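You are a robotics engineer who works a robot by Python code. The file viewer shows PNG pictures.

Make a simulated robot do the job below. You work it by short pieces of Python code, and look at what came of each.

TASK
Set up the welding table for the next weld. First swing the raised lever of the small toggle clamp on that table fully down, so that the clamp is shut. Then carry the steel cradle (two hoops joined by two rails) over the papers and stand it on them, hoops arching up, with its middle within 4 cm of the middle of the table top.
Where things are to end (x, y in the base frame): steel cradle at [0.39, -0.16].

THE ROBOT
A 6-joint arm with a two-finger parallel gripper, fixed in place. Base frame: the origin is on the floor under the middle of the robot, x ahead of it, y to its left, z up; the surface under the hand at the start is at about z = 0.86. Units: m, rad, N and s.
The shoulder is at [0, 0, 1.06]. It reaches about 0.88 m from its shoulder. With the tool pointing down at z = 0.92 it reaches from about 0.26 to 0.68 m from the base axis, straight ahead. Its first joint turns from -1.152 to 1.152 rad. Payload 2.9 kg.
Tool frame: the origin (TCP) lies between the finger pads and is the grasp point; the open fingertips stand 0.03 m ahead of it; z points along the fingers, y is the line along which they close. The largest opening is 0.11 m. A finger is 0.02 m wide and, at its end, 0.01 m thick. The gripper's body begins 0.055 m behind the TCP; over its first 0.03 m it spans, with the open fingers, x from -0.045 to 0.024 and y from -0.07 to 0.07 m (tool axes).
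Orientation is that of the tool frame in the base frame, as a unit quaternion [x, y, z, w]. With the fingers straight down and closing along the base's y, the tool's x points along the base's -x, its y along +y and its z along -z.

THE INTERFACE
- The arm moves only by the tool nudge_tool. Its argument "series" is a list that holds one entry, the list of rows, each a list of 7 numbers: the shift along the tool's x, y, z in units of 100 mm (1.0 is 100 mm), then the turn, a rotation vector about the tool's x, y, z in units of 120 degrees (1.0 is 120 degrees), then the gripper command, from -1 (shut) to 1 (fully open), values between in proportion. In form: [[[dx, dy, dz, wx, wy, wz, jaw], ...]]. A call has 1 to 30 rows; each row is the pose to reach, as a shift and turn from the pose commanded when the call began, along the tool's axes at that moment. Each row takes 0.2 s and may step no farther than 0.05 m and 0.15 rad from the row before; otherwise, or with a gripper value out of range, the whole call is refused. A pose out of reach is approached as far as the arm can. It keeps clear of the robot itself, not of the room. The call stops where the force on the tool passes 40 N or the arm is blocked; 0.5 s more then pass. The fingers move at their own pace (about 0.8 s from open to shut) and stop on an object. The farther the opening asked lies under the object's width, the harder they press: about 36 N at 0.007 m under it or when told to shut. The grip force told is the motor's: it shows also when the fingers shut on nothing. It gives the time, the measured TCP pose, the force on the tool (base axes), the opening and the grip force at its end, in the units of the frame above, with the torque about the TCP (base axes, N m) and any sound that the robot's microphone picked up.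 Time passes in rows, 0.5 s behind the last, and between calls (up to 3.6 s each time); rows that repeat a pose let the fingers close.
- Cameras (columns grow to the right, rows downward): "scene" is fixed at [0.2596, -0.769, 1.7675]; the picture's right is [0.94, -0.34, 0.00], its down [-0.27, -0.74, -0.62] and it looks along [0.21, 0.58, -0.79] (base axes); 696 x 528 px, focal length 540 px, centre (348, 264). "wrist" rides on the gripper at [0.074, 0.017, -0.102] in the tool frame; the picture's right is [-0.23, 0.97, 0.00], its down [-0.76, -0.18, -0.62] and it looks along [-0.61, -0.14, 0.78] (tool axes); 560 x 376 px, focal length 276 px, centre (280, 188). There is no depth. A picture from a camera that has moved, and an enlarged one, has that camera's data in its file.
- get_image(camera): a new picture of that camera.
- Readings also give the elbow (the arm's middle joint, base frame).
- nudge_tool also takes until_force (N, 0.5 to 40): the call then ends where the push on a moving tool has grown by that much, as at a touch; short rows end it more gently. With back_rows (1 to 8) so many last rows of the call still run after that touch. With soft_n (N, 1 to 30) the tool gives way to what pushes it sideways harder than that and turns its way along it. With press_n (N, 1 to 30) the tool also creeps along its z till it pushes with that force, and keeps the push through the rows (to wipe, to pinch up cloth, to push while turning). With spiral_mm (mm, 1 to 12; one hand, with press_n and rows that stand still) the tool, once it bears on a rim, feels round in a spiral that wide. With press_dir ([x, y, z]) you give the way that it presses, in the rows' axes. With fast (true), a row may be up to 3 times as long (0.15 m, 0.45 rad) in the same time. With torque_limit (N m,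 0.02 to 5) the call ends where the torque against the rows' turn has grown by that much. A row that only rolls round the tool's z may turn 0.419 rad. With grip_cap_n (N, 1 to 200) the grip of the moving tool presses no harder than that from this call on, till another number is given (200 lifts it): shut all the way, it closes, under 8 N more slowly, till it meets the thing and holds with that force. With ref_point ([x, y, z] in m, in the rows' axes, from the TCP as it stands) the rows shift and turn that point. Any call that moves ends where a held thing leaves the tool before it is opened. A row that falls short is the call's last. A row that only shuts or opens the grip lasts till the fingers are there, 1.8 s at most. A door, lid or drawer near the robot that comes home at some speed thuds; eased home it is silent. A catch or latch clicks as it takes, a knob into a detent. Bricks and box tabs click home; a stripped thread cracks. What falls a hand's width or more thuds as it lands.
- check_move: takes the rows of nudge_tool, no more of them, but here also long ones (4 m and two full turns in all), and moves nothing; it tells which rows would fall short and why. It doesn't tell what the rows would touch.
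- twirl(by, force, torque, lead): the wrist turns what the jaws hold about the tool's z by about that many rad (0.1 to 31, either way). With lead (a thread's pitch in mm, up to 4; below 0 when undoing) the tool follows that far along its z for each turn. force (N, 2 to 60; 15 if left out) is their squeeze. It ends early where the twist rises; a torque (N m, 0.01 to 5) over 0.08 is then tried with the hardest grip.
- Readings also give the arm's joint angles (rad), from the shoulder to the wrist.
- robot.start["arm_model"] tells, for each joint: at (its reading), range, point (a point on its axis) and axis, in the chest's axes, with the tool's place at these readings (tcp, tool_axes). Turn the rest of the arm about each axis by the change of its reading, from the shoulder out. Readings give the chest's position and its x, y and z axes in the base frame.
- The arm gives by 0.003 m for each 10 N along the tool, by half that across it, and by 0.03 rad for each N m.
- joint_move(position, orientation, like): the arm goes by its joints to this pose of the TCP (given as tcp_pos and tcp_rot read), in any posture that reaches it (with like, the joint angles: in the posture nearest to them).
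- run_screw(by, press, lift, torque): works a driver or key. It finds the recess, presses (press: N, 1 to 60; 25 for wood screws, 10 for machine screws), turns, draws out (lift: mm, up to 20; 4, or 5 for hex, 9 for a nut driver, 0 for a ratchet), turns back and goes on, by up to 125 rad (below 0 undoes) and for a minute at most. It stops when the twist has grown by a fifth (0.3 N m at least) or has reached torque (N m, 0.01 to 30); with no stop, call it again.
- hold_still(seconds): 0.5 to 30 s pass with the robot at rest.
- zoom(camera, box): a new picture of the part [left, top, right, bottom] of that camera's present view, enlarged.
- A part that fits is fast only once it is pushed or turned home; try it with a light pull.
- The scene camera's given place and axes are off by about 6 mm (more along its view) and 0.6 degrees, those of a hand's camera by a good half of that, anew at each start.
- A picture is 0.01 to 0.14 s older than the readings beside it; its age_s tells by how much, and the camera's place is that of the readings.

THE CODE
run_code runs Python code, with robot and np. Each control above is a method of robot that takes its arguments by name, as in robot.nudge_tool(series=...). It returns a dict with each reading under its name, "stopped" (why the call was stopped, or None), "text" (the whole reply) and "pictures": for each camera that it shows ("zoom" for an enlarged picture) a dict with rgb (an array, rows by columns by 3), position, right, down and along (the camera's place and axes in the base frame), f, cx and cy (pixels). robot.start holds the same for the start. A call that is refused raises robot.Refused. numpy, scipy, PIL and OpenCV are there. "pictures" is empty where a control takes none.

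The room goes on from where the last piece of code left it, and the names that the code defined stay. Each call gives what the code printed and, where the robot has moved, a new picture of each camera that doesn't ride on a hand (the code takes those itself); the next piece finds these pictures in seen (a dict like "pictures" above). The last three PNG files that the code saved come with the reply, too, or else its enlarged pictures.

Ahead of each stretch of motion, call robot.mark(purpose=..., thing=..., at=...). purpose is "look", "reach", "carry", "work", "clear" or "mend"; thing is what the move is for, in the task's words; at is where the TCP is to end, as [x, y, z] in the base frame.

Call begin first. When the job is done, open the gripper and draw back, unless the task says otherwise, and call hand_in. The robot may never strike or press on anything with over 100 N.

Request:
begin()

```text
The code runs in /workdir/runs/start0.
clock: 0.0
tcp_pos: [0.3698, 0.1609, 1.1199]
tcp_rot: [0.001, 1.0, 0.0, 0.0]
contact_force: [0.8, -0.5, -0.5]
ft_torque: [0.02, 0.05, 0.02]
grip_width: 0.1102
gripper_force: 0.0
joint angles: [-0.414, 0.204, 0.0, 1.761, 0.0, 1.176, 0.414]
elbow: [0.0933, 0.0428, 1.4161]
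chest position: [-0.0011, -0.0006, 1.0604]
chest axes: [[1.0, 0.0, 0.0], [0.0, 1.0, 0.0], [0.0, 0.0, 1.0]]
at 0 s; pictures: scene
```

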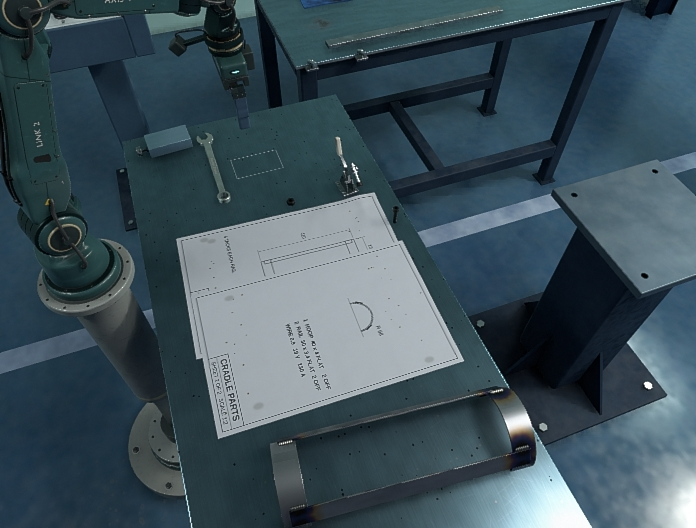

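```python
from PIL import Image
print(robot.start.keys())
print(robot.start['arm_model'])
def save(p,name,scale=1):
    im=Image.fromarray(np.asarray(p['rgb']).astype(np.uint8))
    if scale!=1: im=im.resize((int(im.width*scale),int(im.height*scale)),Image.LANCZOS)
    im.save(name)
s0=robot.get_image(camera='scene')['pictures']['scene']
w0=robot.get_image(camera='wrist')['pictures']['wrist']
z1=robot.zoom(camera='scene',box=[300,120,410,210])['pictures']['zoom']
z2=robot.zoom(camera='scene',box=[250,360,560,528])['pictures']['zoom']
for p in (s0,w0,z1,z2): print({k:(v if k!='rgb' else v.shape) for k,v in p.items()})
save(w0,'w0.png',2);save(z1,'z1.png');save(z2,'z2.png')
```

```text
dict_keys(['stopped', 'text', 'clock', 'tcp_pos', 'tcp_rot', 'contact_force', 'ft_torque', 'grip_width', 'gripper_force', 'joint angles', 'elbow', 'chest position', 'chest axes', 'pictures', 'arm_model'])
{'at': [-0.41294, 0.2042, 0.0, 1.76104, 0.0, 1.17618, 0.41294], 'range': [[-1.11701, 1.11701], [-1.46608, 2.05949], [0.0, 0.0], [0.03491, 2.56563], [-1.46608, 1.46608], [-2.00713, 2.00713], [-3.00197, 3.00197]], 'point': [[0.0, 0.0, -0.119], [0.0, 0.0, 0.0], [0.0205, 0.009, 0.1079], [0.0943, 0.0413, 0.3537], [0.3178, 0.1393, 0.2836], [0.369, 0.1617, 0.2603], [0.369, 0.1617, 0.1943]], 'axis': [[0.0, 0.0, -1.0], [-0.4013, 0.9159, 0.0], [0.0, 0.0, 0.0], [-0.4013, 0.9159, 0.0], [-0.3521, -0.1543, -0.9231], [-0.4014, 0.9159, 0.0], [0.0, 0.0, -1.0]], 'slides': [False, False, False, False, False, False, False], 'tcp': [0.369, 0.1617, 0.0593], 'tool_axes': [[-1.0, 0.0, 0.0], [0.0, 1.0, 0.0], [0.0, 0.0, -1.0]]}
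{'position': array([ 0.2596, -0.769 ,  1.7675]), 'right': array([ 0.9391, -0.3437,  0.    ]), 'down': array([-0.2705, -0.739 , -0.6171]), 'along': array([ 0.2121,  0.5795, -0.7869]), 'f': 540.3, 'cx': 348.0, 'cy': 264.0, 'age_s': 0.042, 'rgb': (528, 696, 3)}
{'position': array([0.295 , 0.18  , 1.2207]), 'right': array([ 2.265e-01,  9.741e-01, -6.000e-04]), 'down': array([ 0.7612, -0.1767,  0.6239]), 'along': array([ 0.6076, -0.1418, -0.7815]), 'f': 275.9, 'cx': 280.0, 'cy': 188.0, 'age_s': 0.021, 'rgb': (376, 560, 3)}
{'position': array([ 0.2596, -0.769 ,  1.7675]), 'right': array([ 0.9391, -0.3437,  0.    ]), 'down': array([-0.2705, -0.739 , -0.6171]), 'along': array([ 0.2121,  0.5795, -0.7869]), 'f': 3169.6, 'cx': 306.9, 'cy': 844.8, 'age_s': 0.042, 'rgb': (528, 696, 3)}
{'position': array([ 0.2596, -0.769 ,  1.7675]), 'right': array([ 0.9391, -0.3437,  0.    ]), 'down': array([-0.2705, -0.739 , -0.6171]), 'along': array([ 0.2121,  0.5795, -0.7869]), 'f': 1213.0, 'cx': 220.0, 'cy': -64.7, 'age_s': 0.042, 'rgb': (528, 696, 3)}
at 0 s; pictures: w0.png, z1.png, z2.png
```

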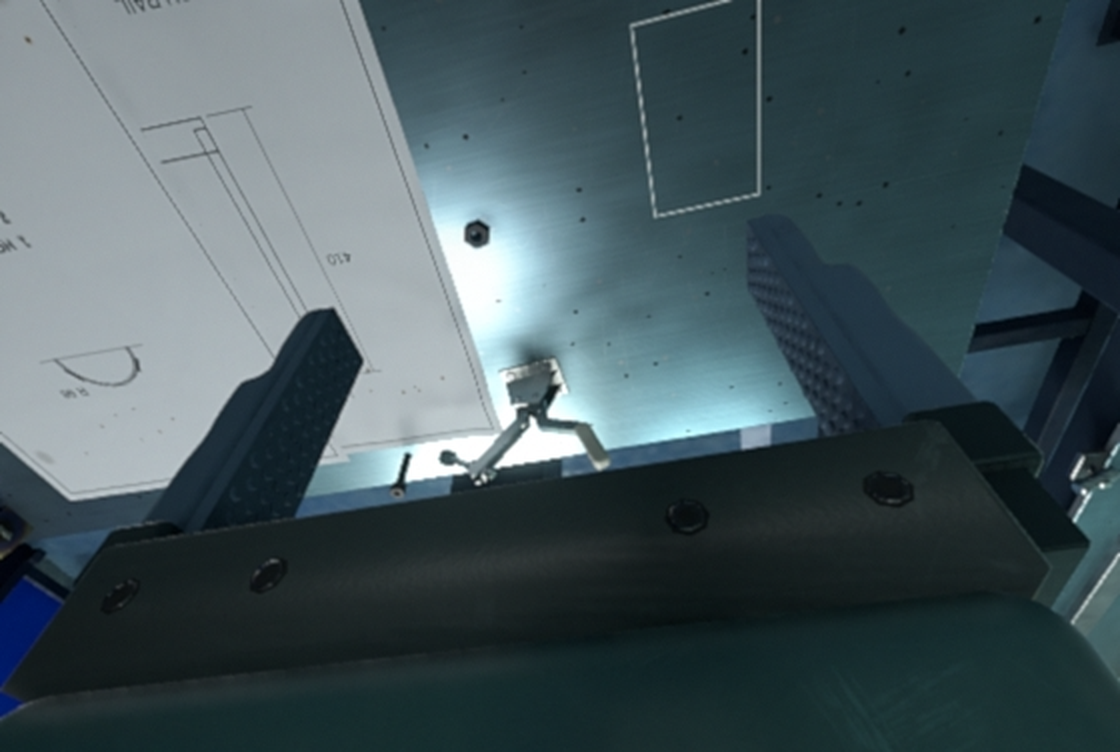

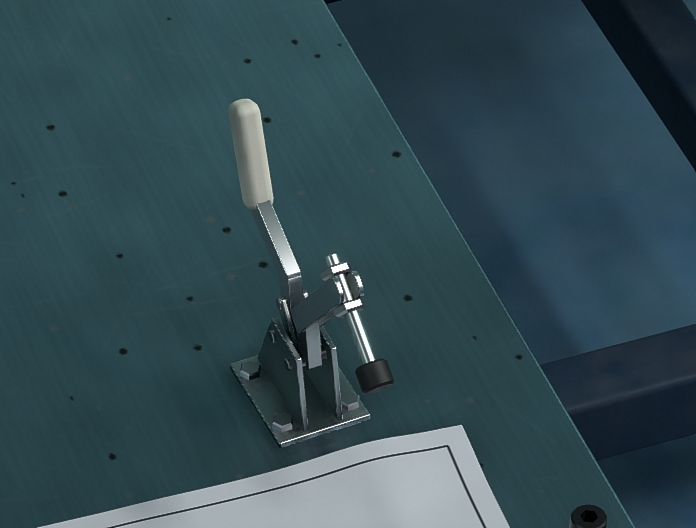

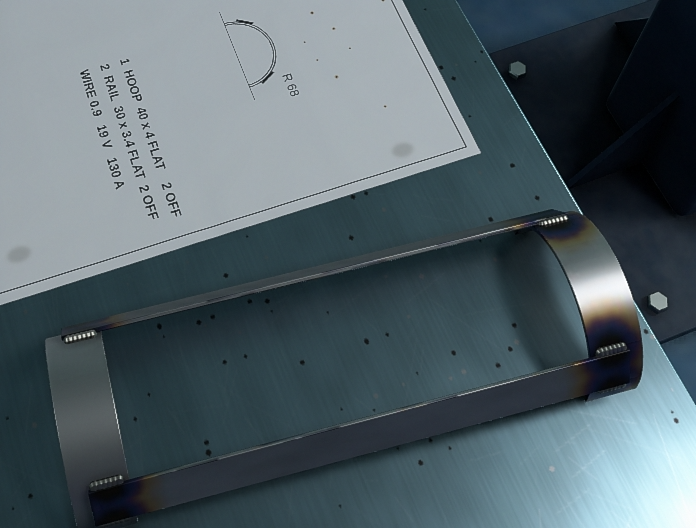

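```python
z3=robot.zoom(camera='wrist',box=[210,165,320,250])['pictures']['zoom']
z4=robot.zoom(camera='scene',box=[240,215,400,345])['pictures']['zoom']
save(z3,'z3.png',1.5);save(z4,'z4.png',1.5);save(z1,'z1.png',2)
print({k:(v if k!='rgb' else v.shape) for k,v in z3.items()})
def ray(p,u,v):
    d=p['along']+p['right']*(u-p['cx'])/p['f']+p['down']*(v-p['cy'])/p['f']
    return np.array(p['position']),d/np.linalg.norm(d)
def onz(p,u,v,z):
    o,d=ray(p,u,v); return o+d*(z-o[2])/d[2]
def proj(p,X):
    d=np.array(X)-p['position']; a=d@p['along']
    return np.array([p['cx']+p['f']*(d@p['right'])/a,p['cy']+p['f']*(d@p['down'])/a])
def tri(*obs):
    A=np.zeros((3,3));b=np.zeros(3);rs=[ray(*o) for o in obs]
    for o,d in rs:
        M=np.eye(3)-np.outer(d,d);A+=M;b+=M@o
    X=np.linalg.solve(A,b)
    return X,[round(float(np.linalg.norm(np.cross(X-o,d))),4) for o,d in rs]
np.set_printoptions(precision=4,suppress=True)
print('nut',tri((s0,290,201),(w0,238.5,116.5)))
print('rect',tri((s0,283,169),(w0,328,108)),tri((s0,275,149.5),(w0,380,97)))
print('paper',tri((s0,464,361),(w0,35,250)))
for uv in [(123,143),(336,95),(190,527),(592,527)]: print(onz(s0,*uv,0.86))
```

```text
{'position': array([0.295 , 0.18  , 1.2207]), 'right': array([ 2.265e-01,  9.741e-01, -6.000e-04]), 'down': array([ 0.7612, -0.1767,  0.6239]), 'along': array([ 0.6076, -0.1418, -0.7815]), 'f': 1220.6, 'cx': 346.4, 'cy': 101.7, 'age_s': 0.021, 'rgb': (376, 560, 3)}
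nut (array([0.4319, 0.0944, 0.8871]), [0.0036, 0.0036])
rect (array([0.448 , 0.2084, 0.8826]), [0.003, 0.003]) (array([0.4454, 0.271 , 0.8928]), [0.0044, 0.0044])
paper (array([ 0.6193, -0.3977,  0.8687]), [0.0056, 0.0056])
[0.094  0.4734 0.86  ]
[0.6811 0.4814 0.86  ]
[ 0.0975 -0.5017  0.86  ]
[ 0.6807 -0.7151  0.86  ]
at 0 s; pictures: z3.png, z4.png, z1.png
```

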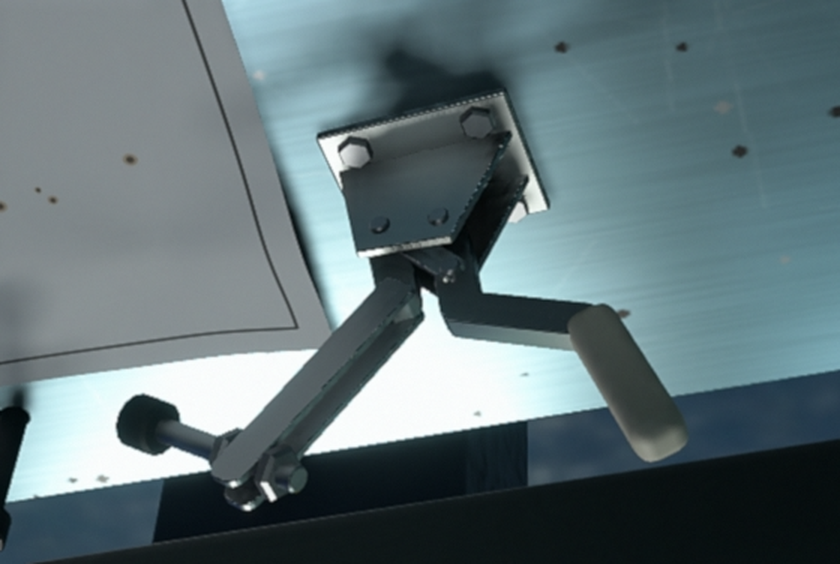

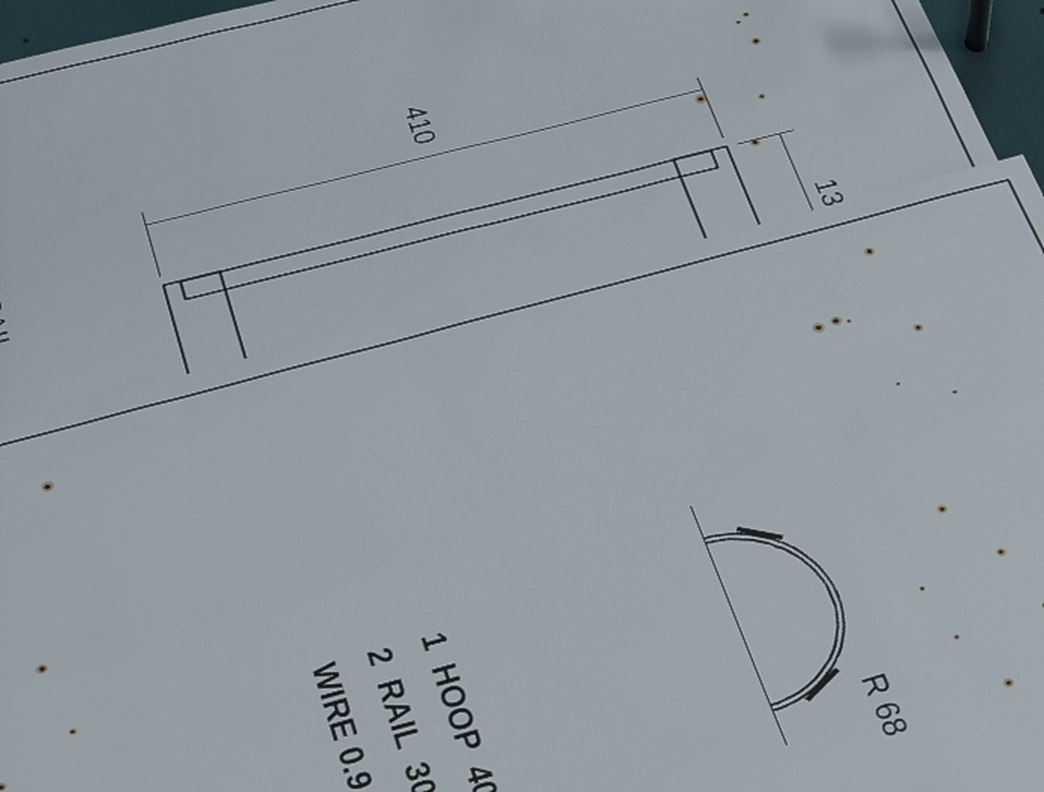

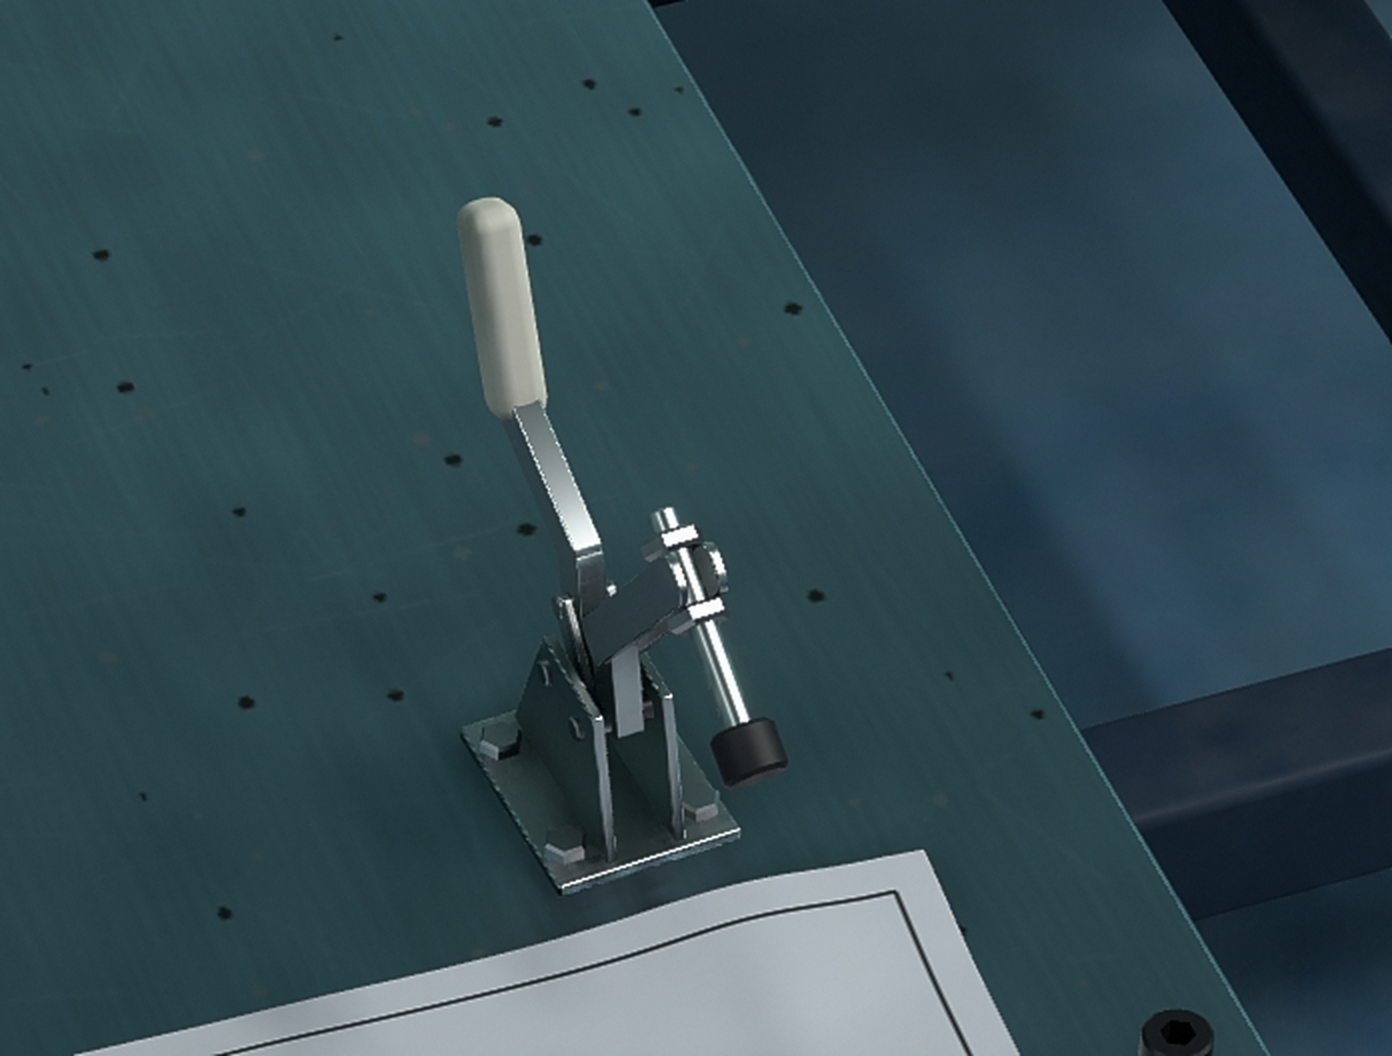

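```python
import cv2
pts={'c--':((562,888),(318,137)),'c-+':((462,732),(503,90)),'tip':((489,208),(662,449)),'root':((520,408),(588,322)),'bolt--':((564,841),(354,153)),'bolt-+':((499,738),(477,123)),'riv1':((576,727),(379,224)),'riv2':((544,671),(438,216)),'knee':((589,550),(450,330))}
for k,(a,b) in pts.items():
    print(k,*tri((z1,a[0]/2,a[1]/2),(z3,b[0]/1.5,b[1]/1.5)), onz(z1,a[0]/2,a[1]/2,.863),onz(z3,b[0]/1.5,b[1]/1.5,.863))
def ortho(p,x0,x1,y0,y1,z,res=0.0005):
    xs=np.arange(x0,x1,res);ys=np.arange(y1,y0,-res)
    X,Y=np.meshgrid(xs,ys);P=np.stack([X,Y,np.full_like(X,z)],-1)-p['position']
    a=P@p['along'];u=p['cx']+p['f']*(P@p['right'])/a;v=p['cy']+p['f']*(P@p['down'])/a
    return cv2.remap(np.asarray(p['rgb']).astype(np.uint8),(u-.5).astype(np.float32),(v-.5).astype(np.float32),cv2.INTER_CUBIC)
za=robot.zoom(camera='scene',box=[200,90,420,257])['pictures']['zoom']
zb=robot.zoom(camera='wrist',box=[130,0,500,250])['pictures']['zoom']
Image.fromarray(np.hstack([ortho(za,.3,.7,-.05,.45,.86),ortho(zb,.3,.7,-.05,.45,.86)])).save('o.png')
zc=robot.zoom(camera='scene',box=[170,30,310,136])['pictures']['zoom']
save(zc,'zc.png',2)
for s in (1,-1): print(2*proj(zc,[0.3698,0.1609+s*.06,1.0899]))
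```

```text
c-- [0.5525 0.0731 0.8792] [0.0062, 0.0062] [0.5641 0.0933 0.863 ] [0.557  0.0674 0.863 ]
c-+ [0.5479 0.1199 0.8808] [0.0064, 0.0064] [0.5601 0.1429 0.863 ] [0.5532 0.1156 0.863 ]
tip [0.5663 0.1488 0.9833] [0.0073, 0.0073] [0.6211 0.2992 0.863 ] [0.6884 0.1303 0.863 ]
root [0.5665 0.1352 0.9449] [0.0076, 0.0076] [0.6051 0.2336 0.863 ] [0.6343 0.1198 0.863 ]
bolt-- [0.556  0.0814 0.8833] [0.0061, 0.0061] [0.569  0.1057 0.863 ] [0.5639 0.0747 0.863 ]
bolt-+ [0.5533 0.1123 0.8842] [0.0063, 0.0063] [0.5667 0.1386 0.863 ] [0.5616 0.107  0.863 ]
riv1 [0.5609 0.0878 0.9059] [0.0066, 0.0066] [0.5826 0.1362 0.863 ] [0.5879 0.0744 0.863 ]
riv2 [0.5595 0.1023 0.9084] [0.0066, 0.0066] [0.5821 0.1543 0.863 ] [0.5887 0.0899 0.863 ]
knee [0.5697 0.1034 0.9354] [0.0065, 0.0065] [0.6036 0.186  0.863 ] [0.6288 0.0828 0.863 ]
[644.608  696.4256]
[ 779.7177 1038.6005]
at 0 s; pictures: o.png, zc.png
```

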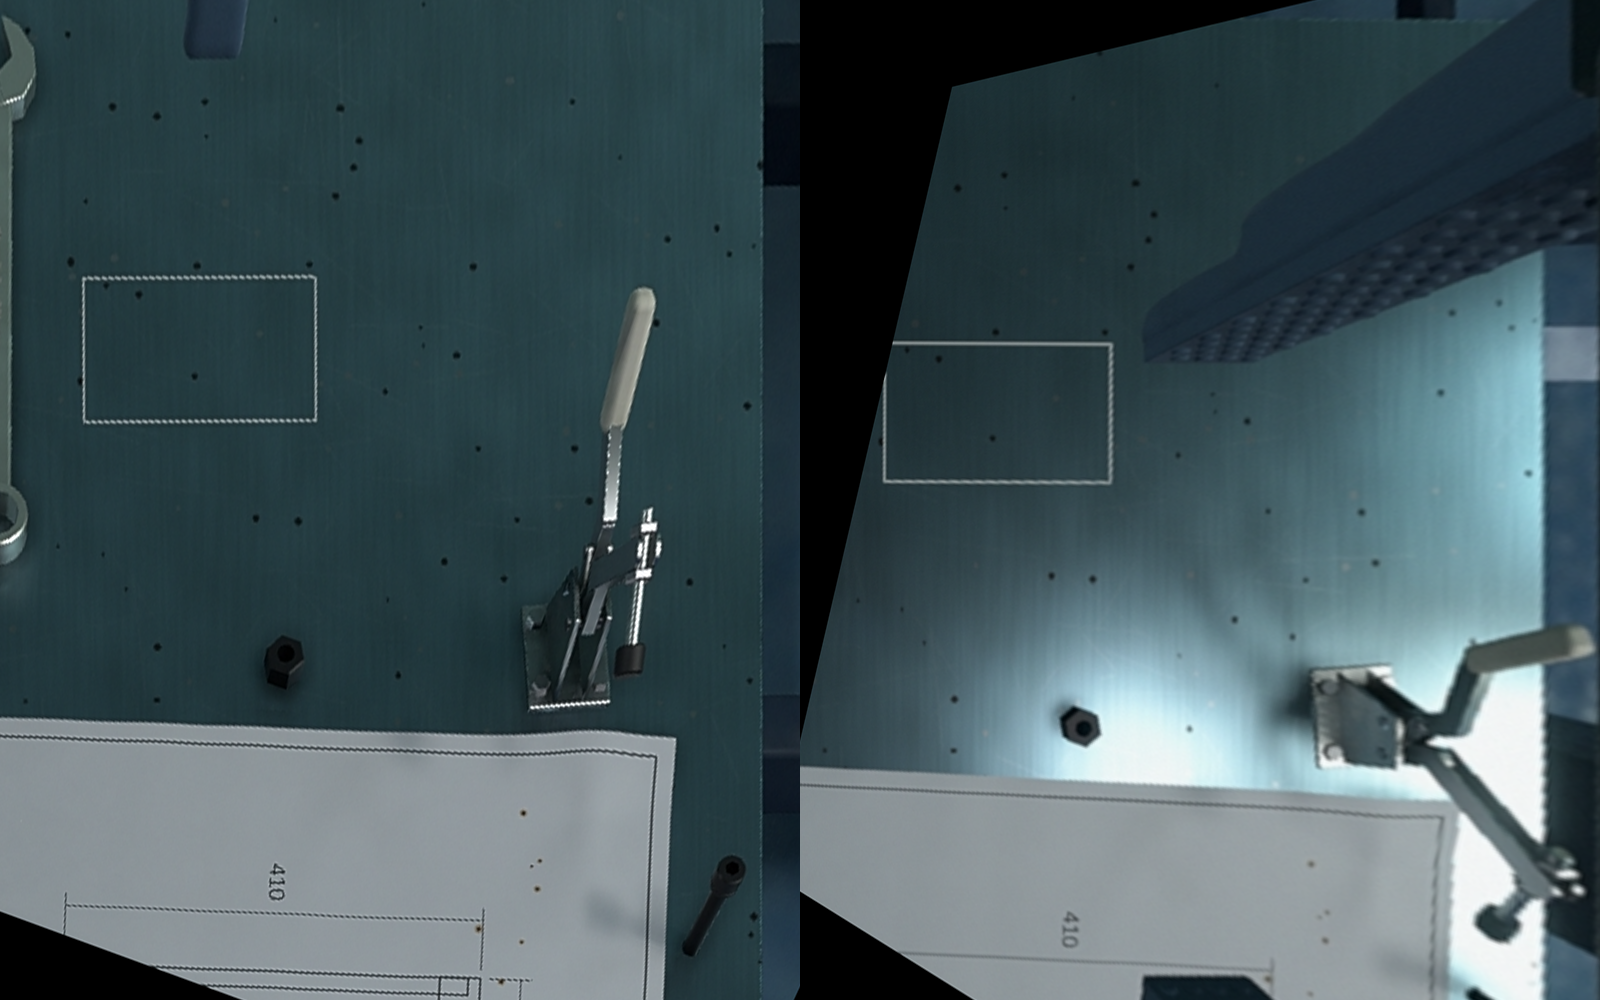

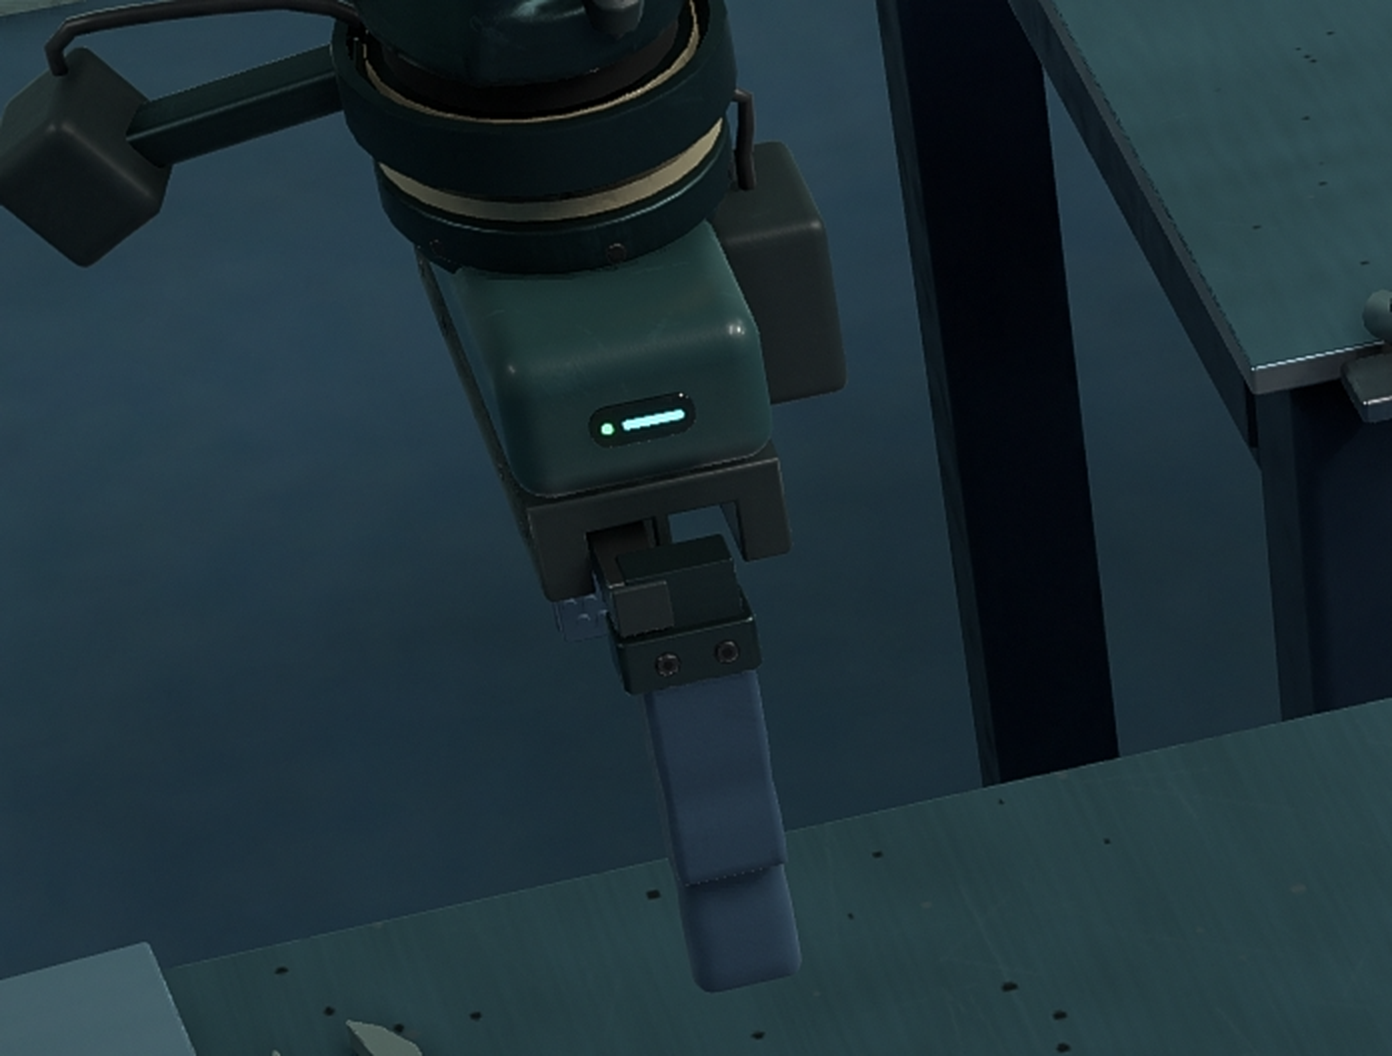

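```python
from scipy.spatial.transform import Rotation as Rot
from scipy.optimize import least_squares
M=[((157,116),(958,188)),((205,102),(1004,175)),((340,107),(1136,183)),((359,140),(1154,214)),((335,196),(1131,267)),((197,265),(996,332)),((309,264),(1105,332)),((139,294),(939,359)),((194,376),(993,438)),((456,355),(1247,421)),((385,391),(1178,455)),((478,448),(1268,511)),((574,448),(1361,512)),((256,518),(1051,576)),((298,521),(1093,579)),((444,561),(1235,620)),((504,579),(1292,637)),((398,675),(1189,729)),((157,647),(955,699)),((157,700),(954,750)),((747,406),(1528,473)),((717,228),(1499,303)),((668,239),(1452,313)),((523,813),(1311,864)),((537,889),(1325,940)),((589,501),(1375,563))]
def o2w(u,v): return np.array([.3+u*.0005,.45-v*.0005,.86])
obs=[(proj(s0,o2w(*a)),proj(w0,o2w(b[0]-800,b[1]))) for a,b in M]
obs.append((np.array([464,361.]),np.array([35,250.])))
R0=Rot.from_quat(robot.start['tcp_rot']).as_matrix();P0=np.array(robot.start['tcp_pos'])
def adj(p,e,Rt=np.eye(3)):
    q=dict(p);R=Rot.from_rotvec(Rt@e[3:6]).as_matrix()
    q['position']=p['position']+Rt@e[:3]
    for k in('right','down','along'):q[k]=R@p[k]
    return q
def res(x):
    S=adj(s0,x[:6]);W=adj(w0,x[6:12],R0);z=x[12];r=[]
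    for a,b in obs: r+=list((proj(W,onz(S,*a,z))-b)/0.5)
    r+=list((2*proj(adj(zc,x[:6]),P0+R0@[0,-.064,.03])-[755,983])/8)
    r+=list(x[:3]/.005)+list(x[3:6]/.008)+list(x[6:9]/.003)+list(x[9:12]/.005)+[(z-.86)/.004]
    return np.array(r)
f=least_squares(res,np.r_[np.zeros(12),.86]);X=f.x;print(X,f.cost);print(f.fun.round(1))
print(np.sqrt(np.diag(np.linalg.inv(f.jac.T@f.jac))))
S=lambda p:adj(p,X[:6])
for k,(a,b) in pts.items():
    print(k,*tri((S(z1),a[0]/2,a[1]/2),(adj(z3,X[6:12],R0),b[0]/1.5,b[1]/1.5)))
for uv in [(123,143),(336,95),(190,527),(592,527)]: print(onz(S(s0),*uv,X[12]))
for sy in(-1,1):
  for sx in(-1,1): print(2*proj(adj(w0,X[6:12],R0),P0+R0@[sx*.01,sy*.055,.03]))
```

```text
[-0.0005  0.0001 -0.0027 -0.0108  0.0033 -0.006   0.0007  0.0021 -0.0034
 -0.0041 -0.003  -0.0031  0.8603] 6.276766744277332
[-0.1  0.  -0.5  0.7  0.7 -0.5  0.1 -0.2 -0.1 -0.5  0.4 -0.2 -0.  -0.2
  0.4  0.2 -0.2 -0.6 -0.2  0.   0.  -0.1  0.   0.  -0.1  0.1  0.3  0.6
 -0.1 -0.2  0.3 -0.3 -0.2  0.5  0.   0.2 -0.3 -0.4 -0.4  0.2 -0.5  0.4
 -0.   0.3  0.   0.2 -0.1 -0.1  0.9 -0.5 -0.2  0.3  0.2  0.1 -0.3 -0.5
 -0.1  0.  -0.5 -1.3  0.4 -0.8  0.2  0.7 -1.1 -0.8 -0.6 -0.6  0.1]
[0.0033 0.004  0.0036 0.002  0.0019 0.0035 0.0016 0.0025 0.002  0.0015
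 0.0032 0.0036 0.0024]
c-- [0.5615 0.0704 0.862 ] [0.0002, 0.0002]
c-+ [0.5578 0.1191 0.8619] [0.0002, 0.0002]
tip [0.5762 0.1483 0.9688] [0.0005, 0.0005]
root [0.5766 0.1345 0.9288] [0.0004, 0.0004]
bolt-- [0.5652 0.0789 0.8661] [0.0, 0.0]
bolt-+ [0.5631 0.1112 0.8658] [0.0, 0.0]
riv1 [0.5702 0.0855 0.8895] [0.0002, 0.0002]
riv2 [0.5691 0.1005 0.8916] [0.0, 0.0]
knee [0.5792 0.1014 0.92  ] [0.0004, 0.0004]
[0.1006 0.4435 0.8603]
[0.6769 0.4452 0.8603]
[ 0.0965 -0.5119  0.8603]
[ 0.6752 -0.7276  0.8603]
[375.8959 357.521 ]
[345.6203 301.9425]
[746.5008 285.8349]
[745.3112 218.0953]
at 0 s; pictures: none, as the robot has not moved
```

```python
z5=robot.zoom(camera='wrist',box=[232,172,312,242])['pictures']['zoom']
def side(p,O,e,s0_,s1_,zz0,zz1,res=0.0002):
    ss=np.arange(s0_,s1_,res);zs=np.arange(zz1,zz0,-res)
    A,Z=np.meshgrid(ss,zs);P=np.stack([O[0]+A*e[0],O[1]+A*e[1],Z],-1)-p['position']
    a=P@p['along'];u=p['cx']+p['f']*(P@p['right'])/a;v=p['cy']+p['f']*(P@p['down'])/a
    im=cv2.remap(np.asarray(p['rgb']).astype(np.uint8),(u-.5).astype(np.float32),(v-.5).astype(np.float32),cv2.INTER_CUBIC)
    im=(255*(im/255.)**.6).astype(np.uint8)
    for s in np.arange(np.ceil(s0_*100),s1_*100)/100:
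        c=int((s-s0_)/res);cv2.line(im,(c,0),(c,im.shape[0]),(255,255,0),1);cv2.putText(im,'%.2f'%s,(c+2,12),0,.4,(255,0,0))
    for z in np.arange(np.ceil(zz0*100),zz1*100)/100:
        c=int((zz1-z)/res);cv2.line(im,(0,c),(im.shape[1],c),(255,255,0),1);cv2.putText(im,'%.2f'%z,(2,c-2),0,.4,(255,0,0))
    return im
ec=np.array([-np.sin(.07),np.cos(.07),0]);Oc=np.array([.579,.1,0])
Image.fromarray(side(adj(z3,X[6:12],R0),Oc,ec,-.1,.1,.85,1.0)).save('side.png')
im=(255*(z5['rgb']/255.)**.55).astype(np.uint8);save({'rgb':im},'z5.png',2.5)
z6=robot.zoom(camera='scene',box=[320,150,385,200])['pictures']['zoom']
im=(255*(z6['rgb']/255.)**.6).astype(np.uint8);save({'rgb':im},'z6.png',1.8)
```

```text
at 0 s; pictures: side.png, z5.png, z6.png
```

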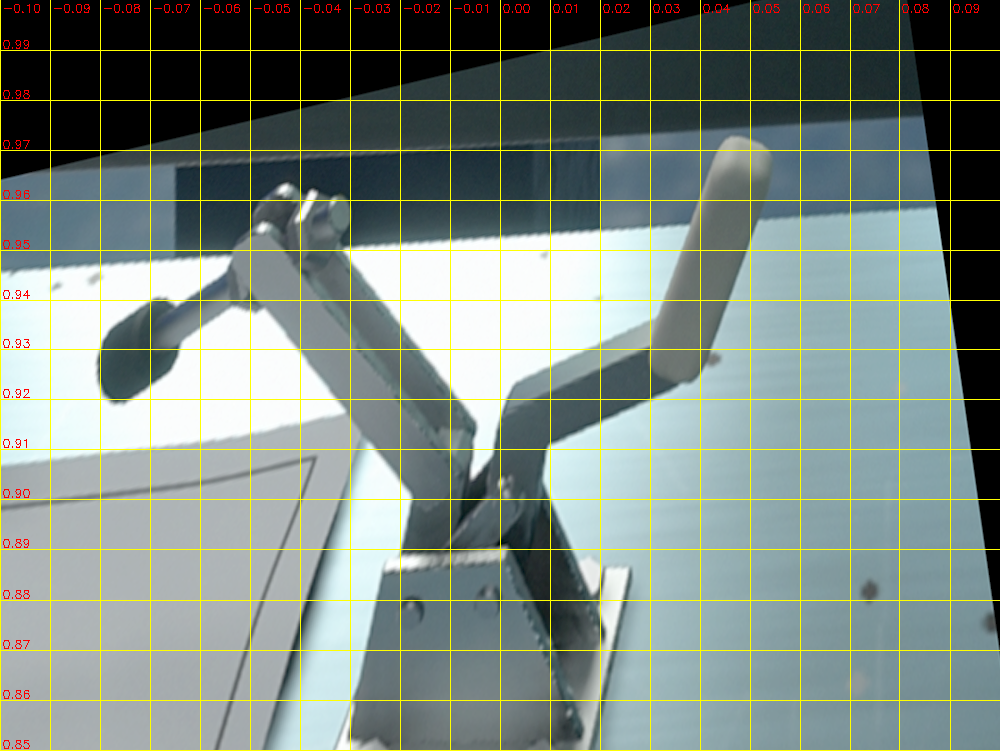

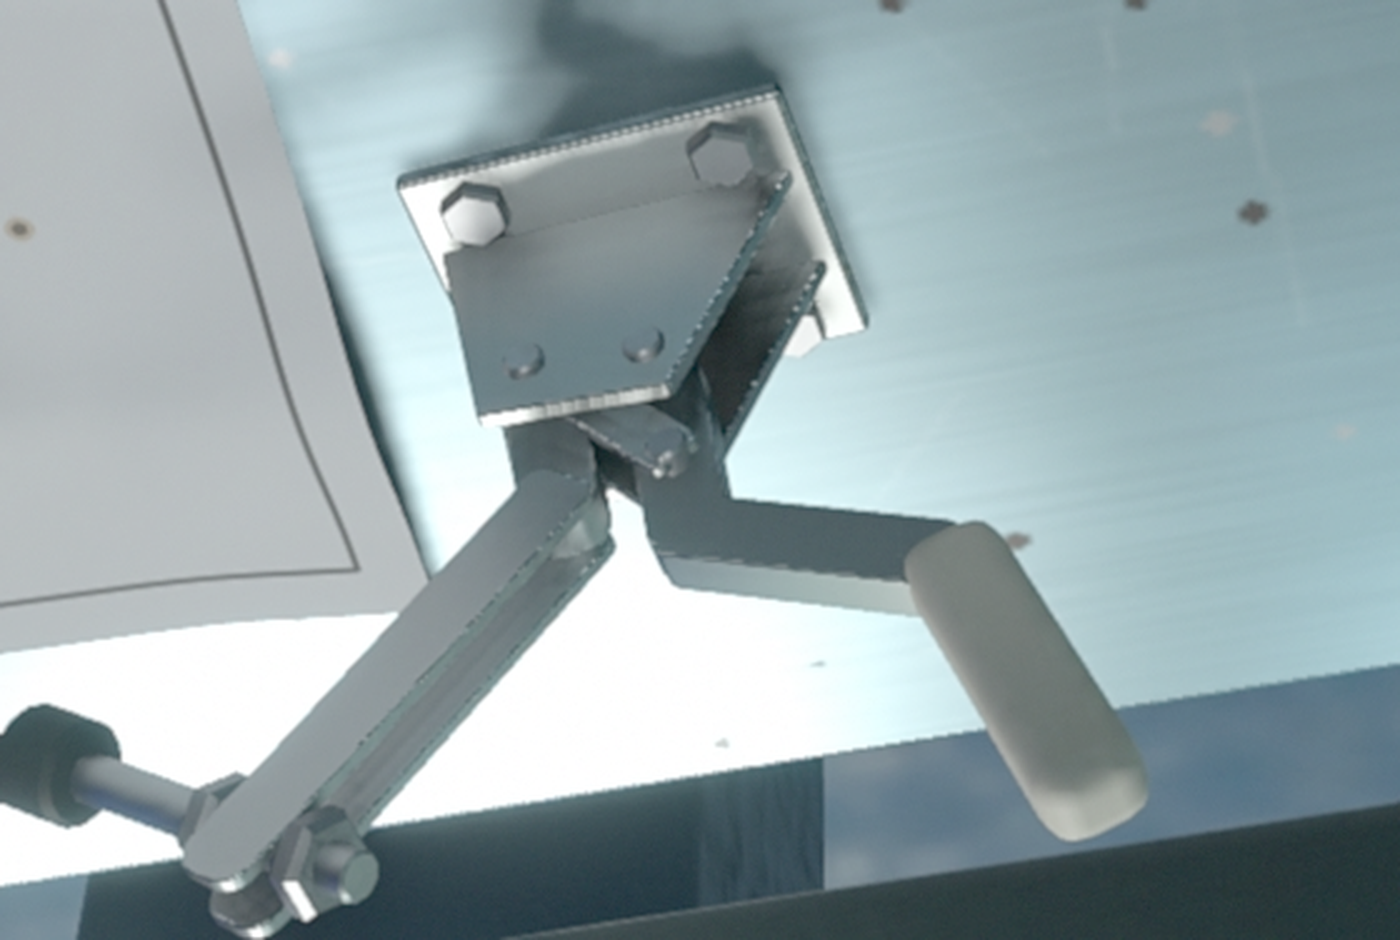

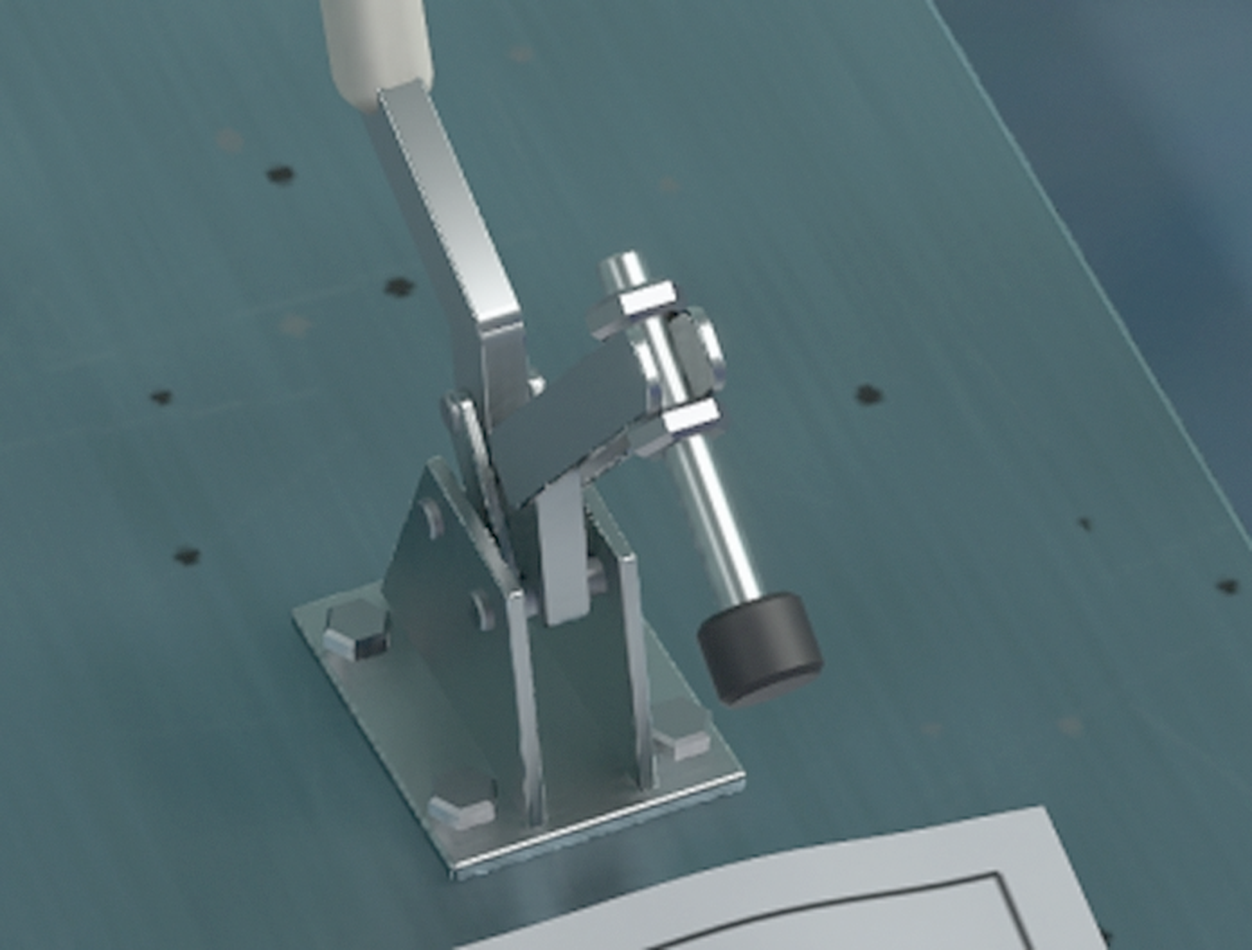

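```python
def gam(p,g=.6): return {'rgb':(255*(p['rgb']/255.)**g).astype(np.uint8)}
zl=robot.zoom(camera='scene',box=[240,428,372,528])['pictures']['zoom']
zr=robot.zoom(camera='scene',box=[440,378,572,478])['pictures']['zoom']
save(gam(zl),'zl.png',2);save(gam(zr),'zr.png',2)
```

```text
at 0 s; pictures: zl.png, zr.png
```

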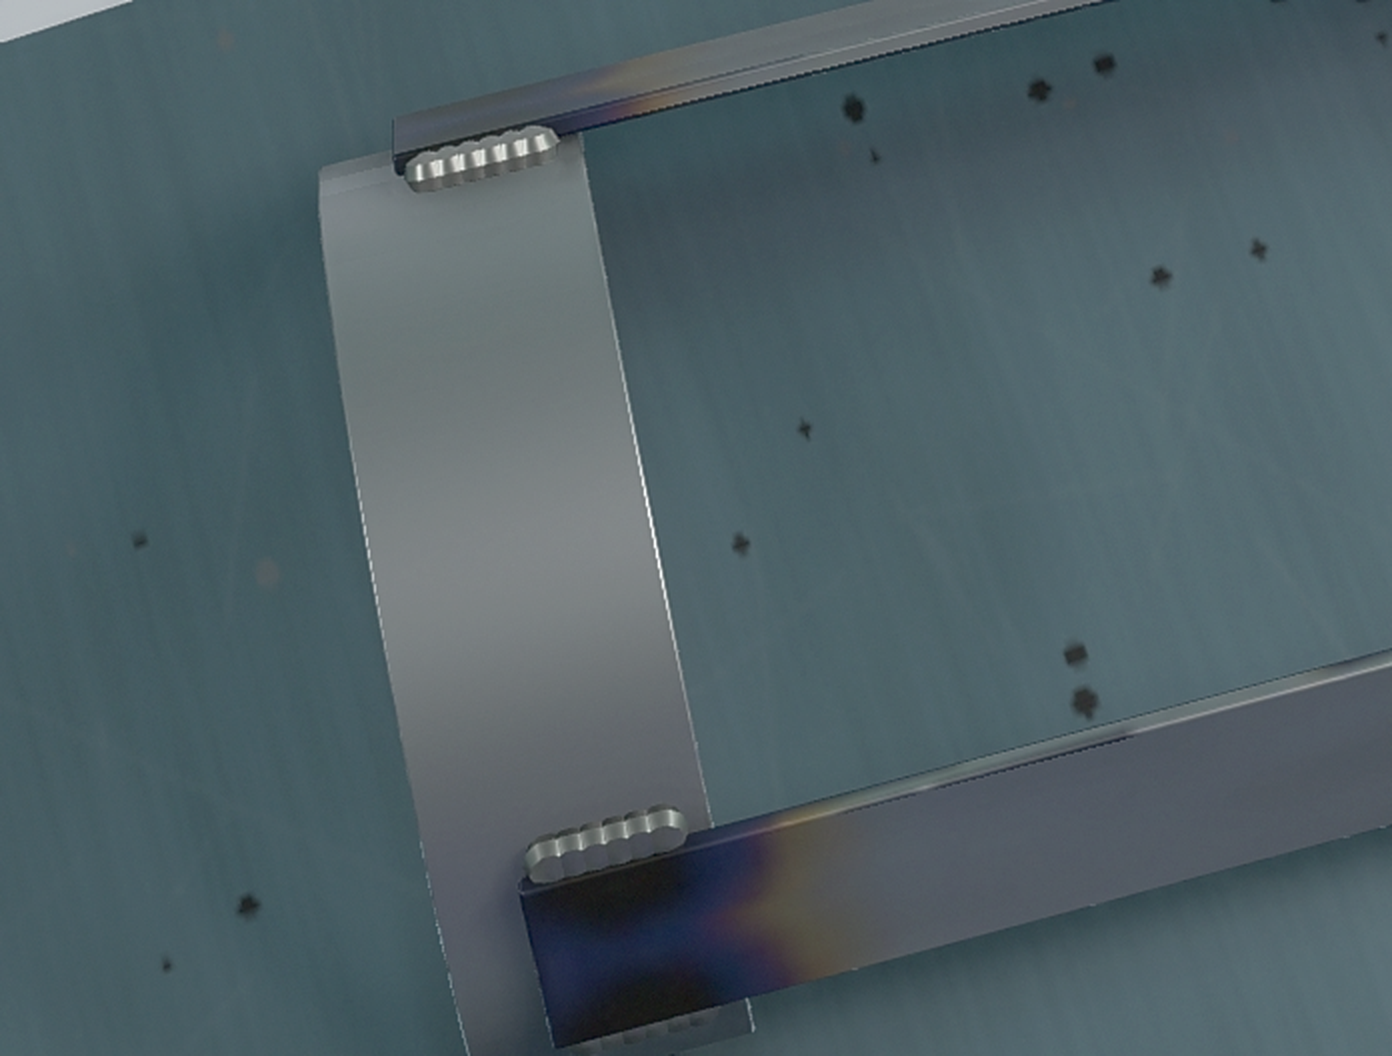

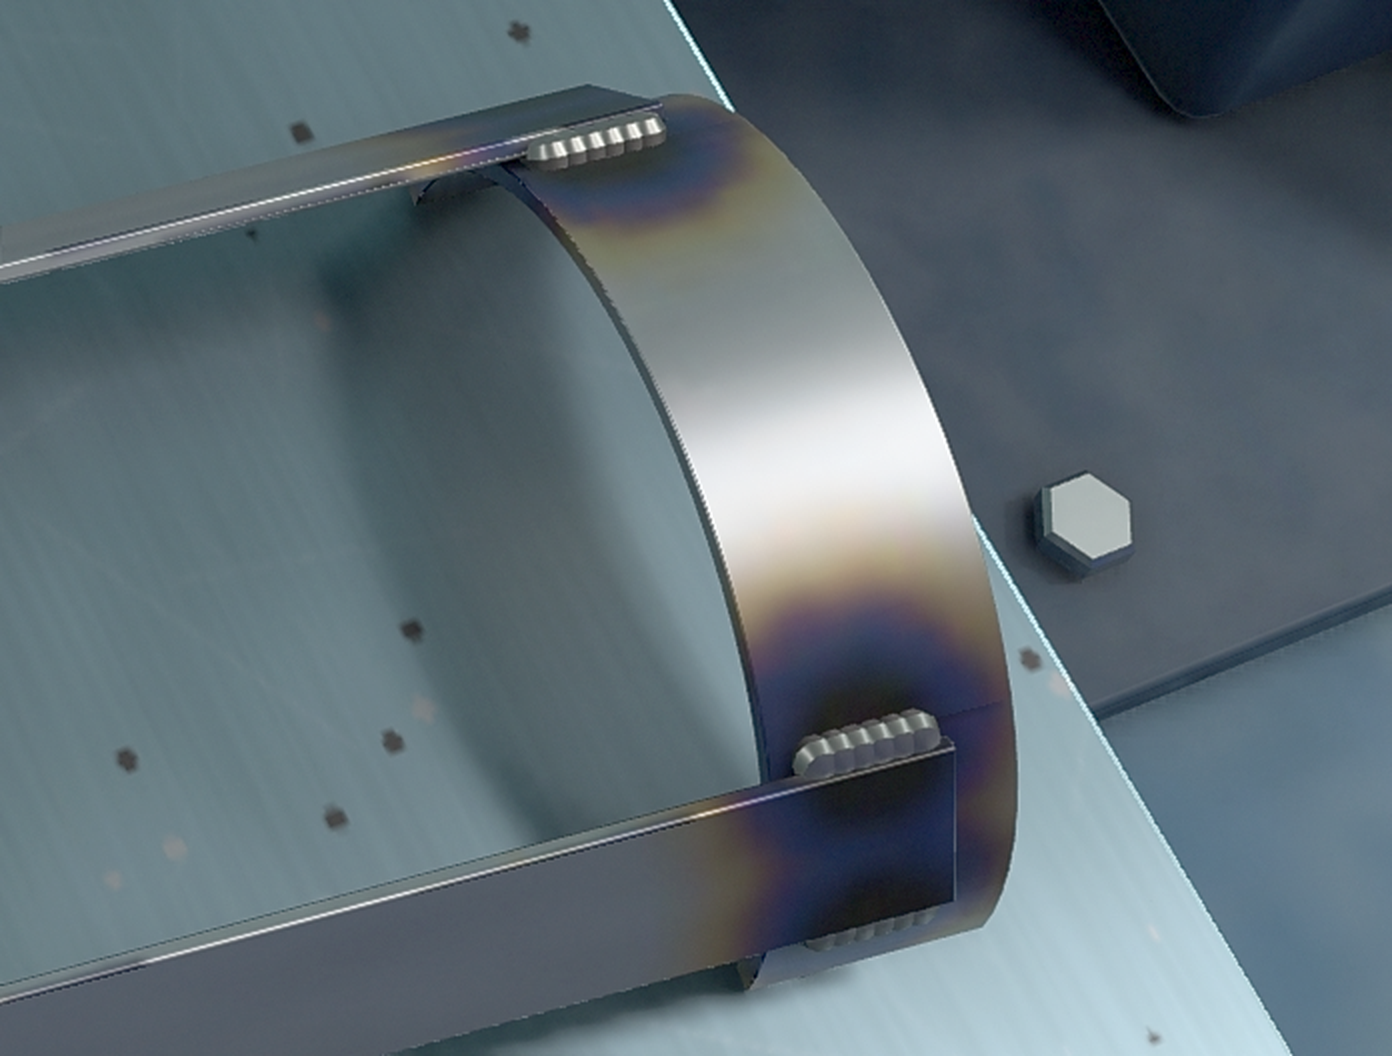

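```python
def cpt(c,l,w,h):
    return np.array([c[0]+l*np.cos(c[2])-w*np.sin(c[2]),c[1]+l*np.sin(c[2])+w*np.cos(c[2]),.8603+h])
def rail(c,end,sd,t):
    R,a,L,W=c[3]+.0034,c[4],c[5],c[6]
    return cpt(c,end*(L/2-.013),sd*(R*np.cos(a)-t*W/2*np.sin(a)),R*np.sin(a)+t*W/2*np.cos(a))
def cres(c):
    Ls,Rs=S(zl),S(zr);L=c[5]
    o=[(Ls,rail(c,-1,1,1),(393,156)),(Ls,rail(c,-1,1,-1),(394,118)),(Ls,rail(c,-1,-1,1),(521,893)),(Ls,rail(c,-1,-1,-1),(554,1049)),
       (Rs,rail(c,1,1,1),(662,102)),(Rs,rail(c,1,1,-1),(589,85)),(Rs,rail(c,1,-1,1),(954,747)),(Rs,rail(c,1,-1,-1),(955,901)),
       (Ls,cpt(c,-L/2+.04,-c[3],0),(754,1032)),(Rs,cpt(c,L/2-.04,-c[3],0),(748,991)),(Rs,cpt(c,L/2,-c[3],0),(982,926)),(Rs,cpt(c,L/2-.04,c[3]-.004,0),(417,206))]
    return np.concatenate([2*proj(p,P)-uv for p,P,uv in o])
g=least_squares(cres,[.41,-.57,0,.07,.58,.41,.03]);C=g.x;print(C,np.degrees(C[[2,4]]),g.fun.round(1))
print(rail(C,0,-1,0),rail(C,0,1,0))
from scipy.spatial.transform import Slerp
Rdown=np.diag([-1.,1,-1])
Rz=lambda a:Rot.from_rotvec([0,0,a]).as_matrix()
Rx=lambda a:Rot.from_rotvec([a,0,0]).as_matrix()
cur={'p':P0.copy(),'R':R0.copy()}
def rows(poses,base=None):
    b=base or cur
    return [[*(b['R'].T@(np.array(p)-b['p'])/.1),*(Rot.from_matrix(b['R'].T@R).as_rotvec()/np.radians(120)),float(j)] for p,R,j in poses]
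def tolist(r): return [[[float(x) for x in row] for row in r]]
for sd in(-1,1):
    Rg=Rz(C[2])@Rx(sd*C[4])@Rdown;pg=rail(C,0,sd,0)-.012*Rg[:,2]
    d=np.array([.39-C[0],-.16-C[1],0])
    print(sd,Rg[:,2],robot.check_move(series=tolist(rows([(pg-.08*Rg[:,2],Rg,0),(pg,Rg,0),(pg+[0,0,.07],Rg,0),(pg+d+[0,0,.07],Rg,0),(pg+d,Rg,0)])))['text'])
```

```text
[ 0.444  -0.5261 -0.1112  0.068   0.5485  0.4121  0.0294] [-6.3741 31.4292] [ 1.3  0.5  0.5 -0.7 -0.  -0.1  1.5 -0.5 -1.8  0.7 -1.2 -1.4 -0.6 -0.2
 -1.3 -0.4 -3.2  0.8  0.3 -0.4  4.2  0.4  0.5  1.5]
[ 0.4372 -0.5867  0.8976] [ 0.4508 -0.4655  0.8976]
-1 [-0.0579 -0.5182 -0.8533] every row is in reach
1 [ 0.0579  0.5182 -0.8533] would fall short: row 1, 2, 3, 4 (row 1: joint 4 at its end (1 is at the shoulder); short by 0.198 m and 0.157 rad; another posture of the arm reaches the last pose)
at 0 s; pictures: scene
```

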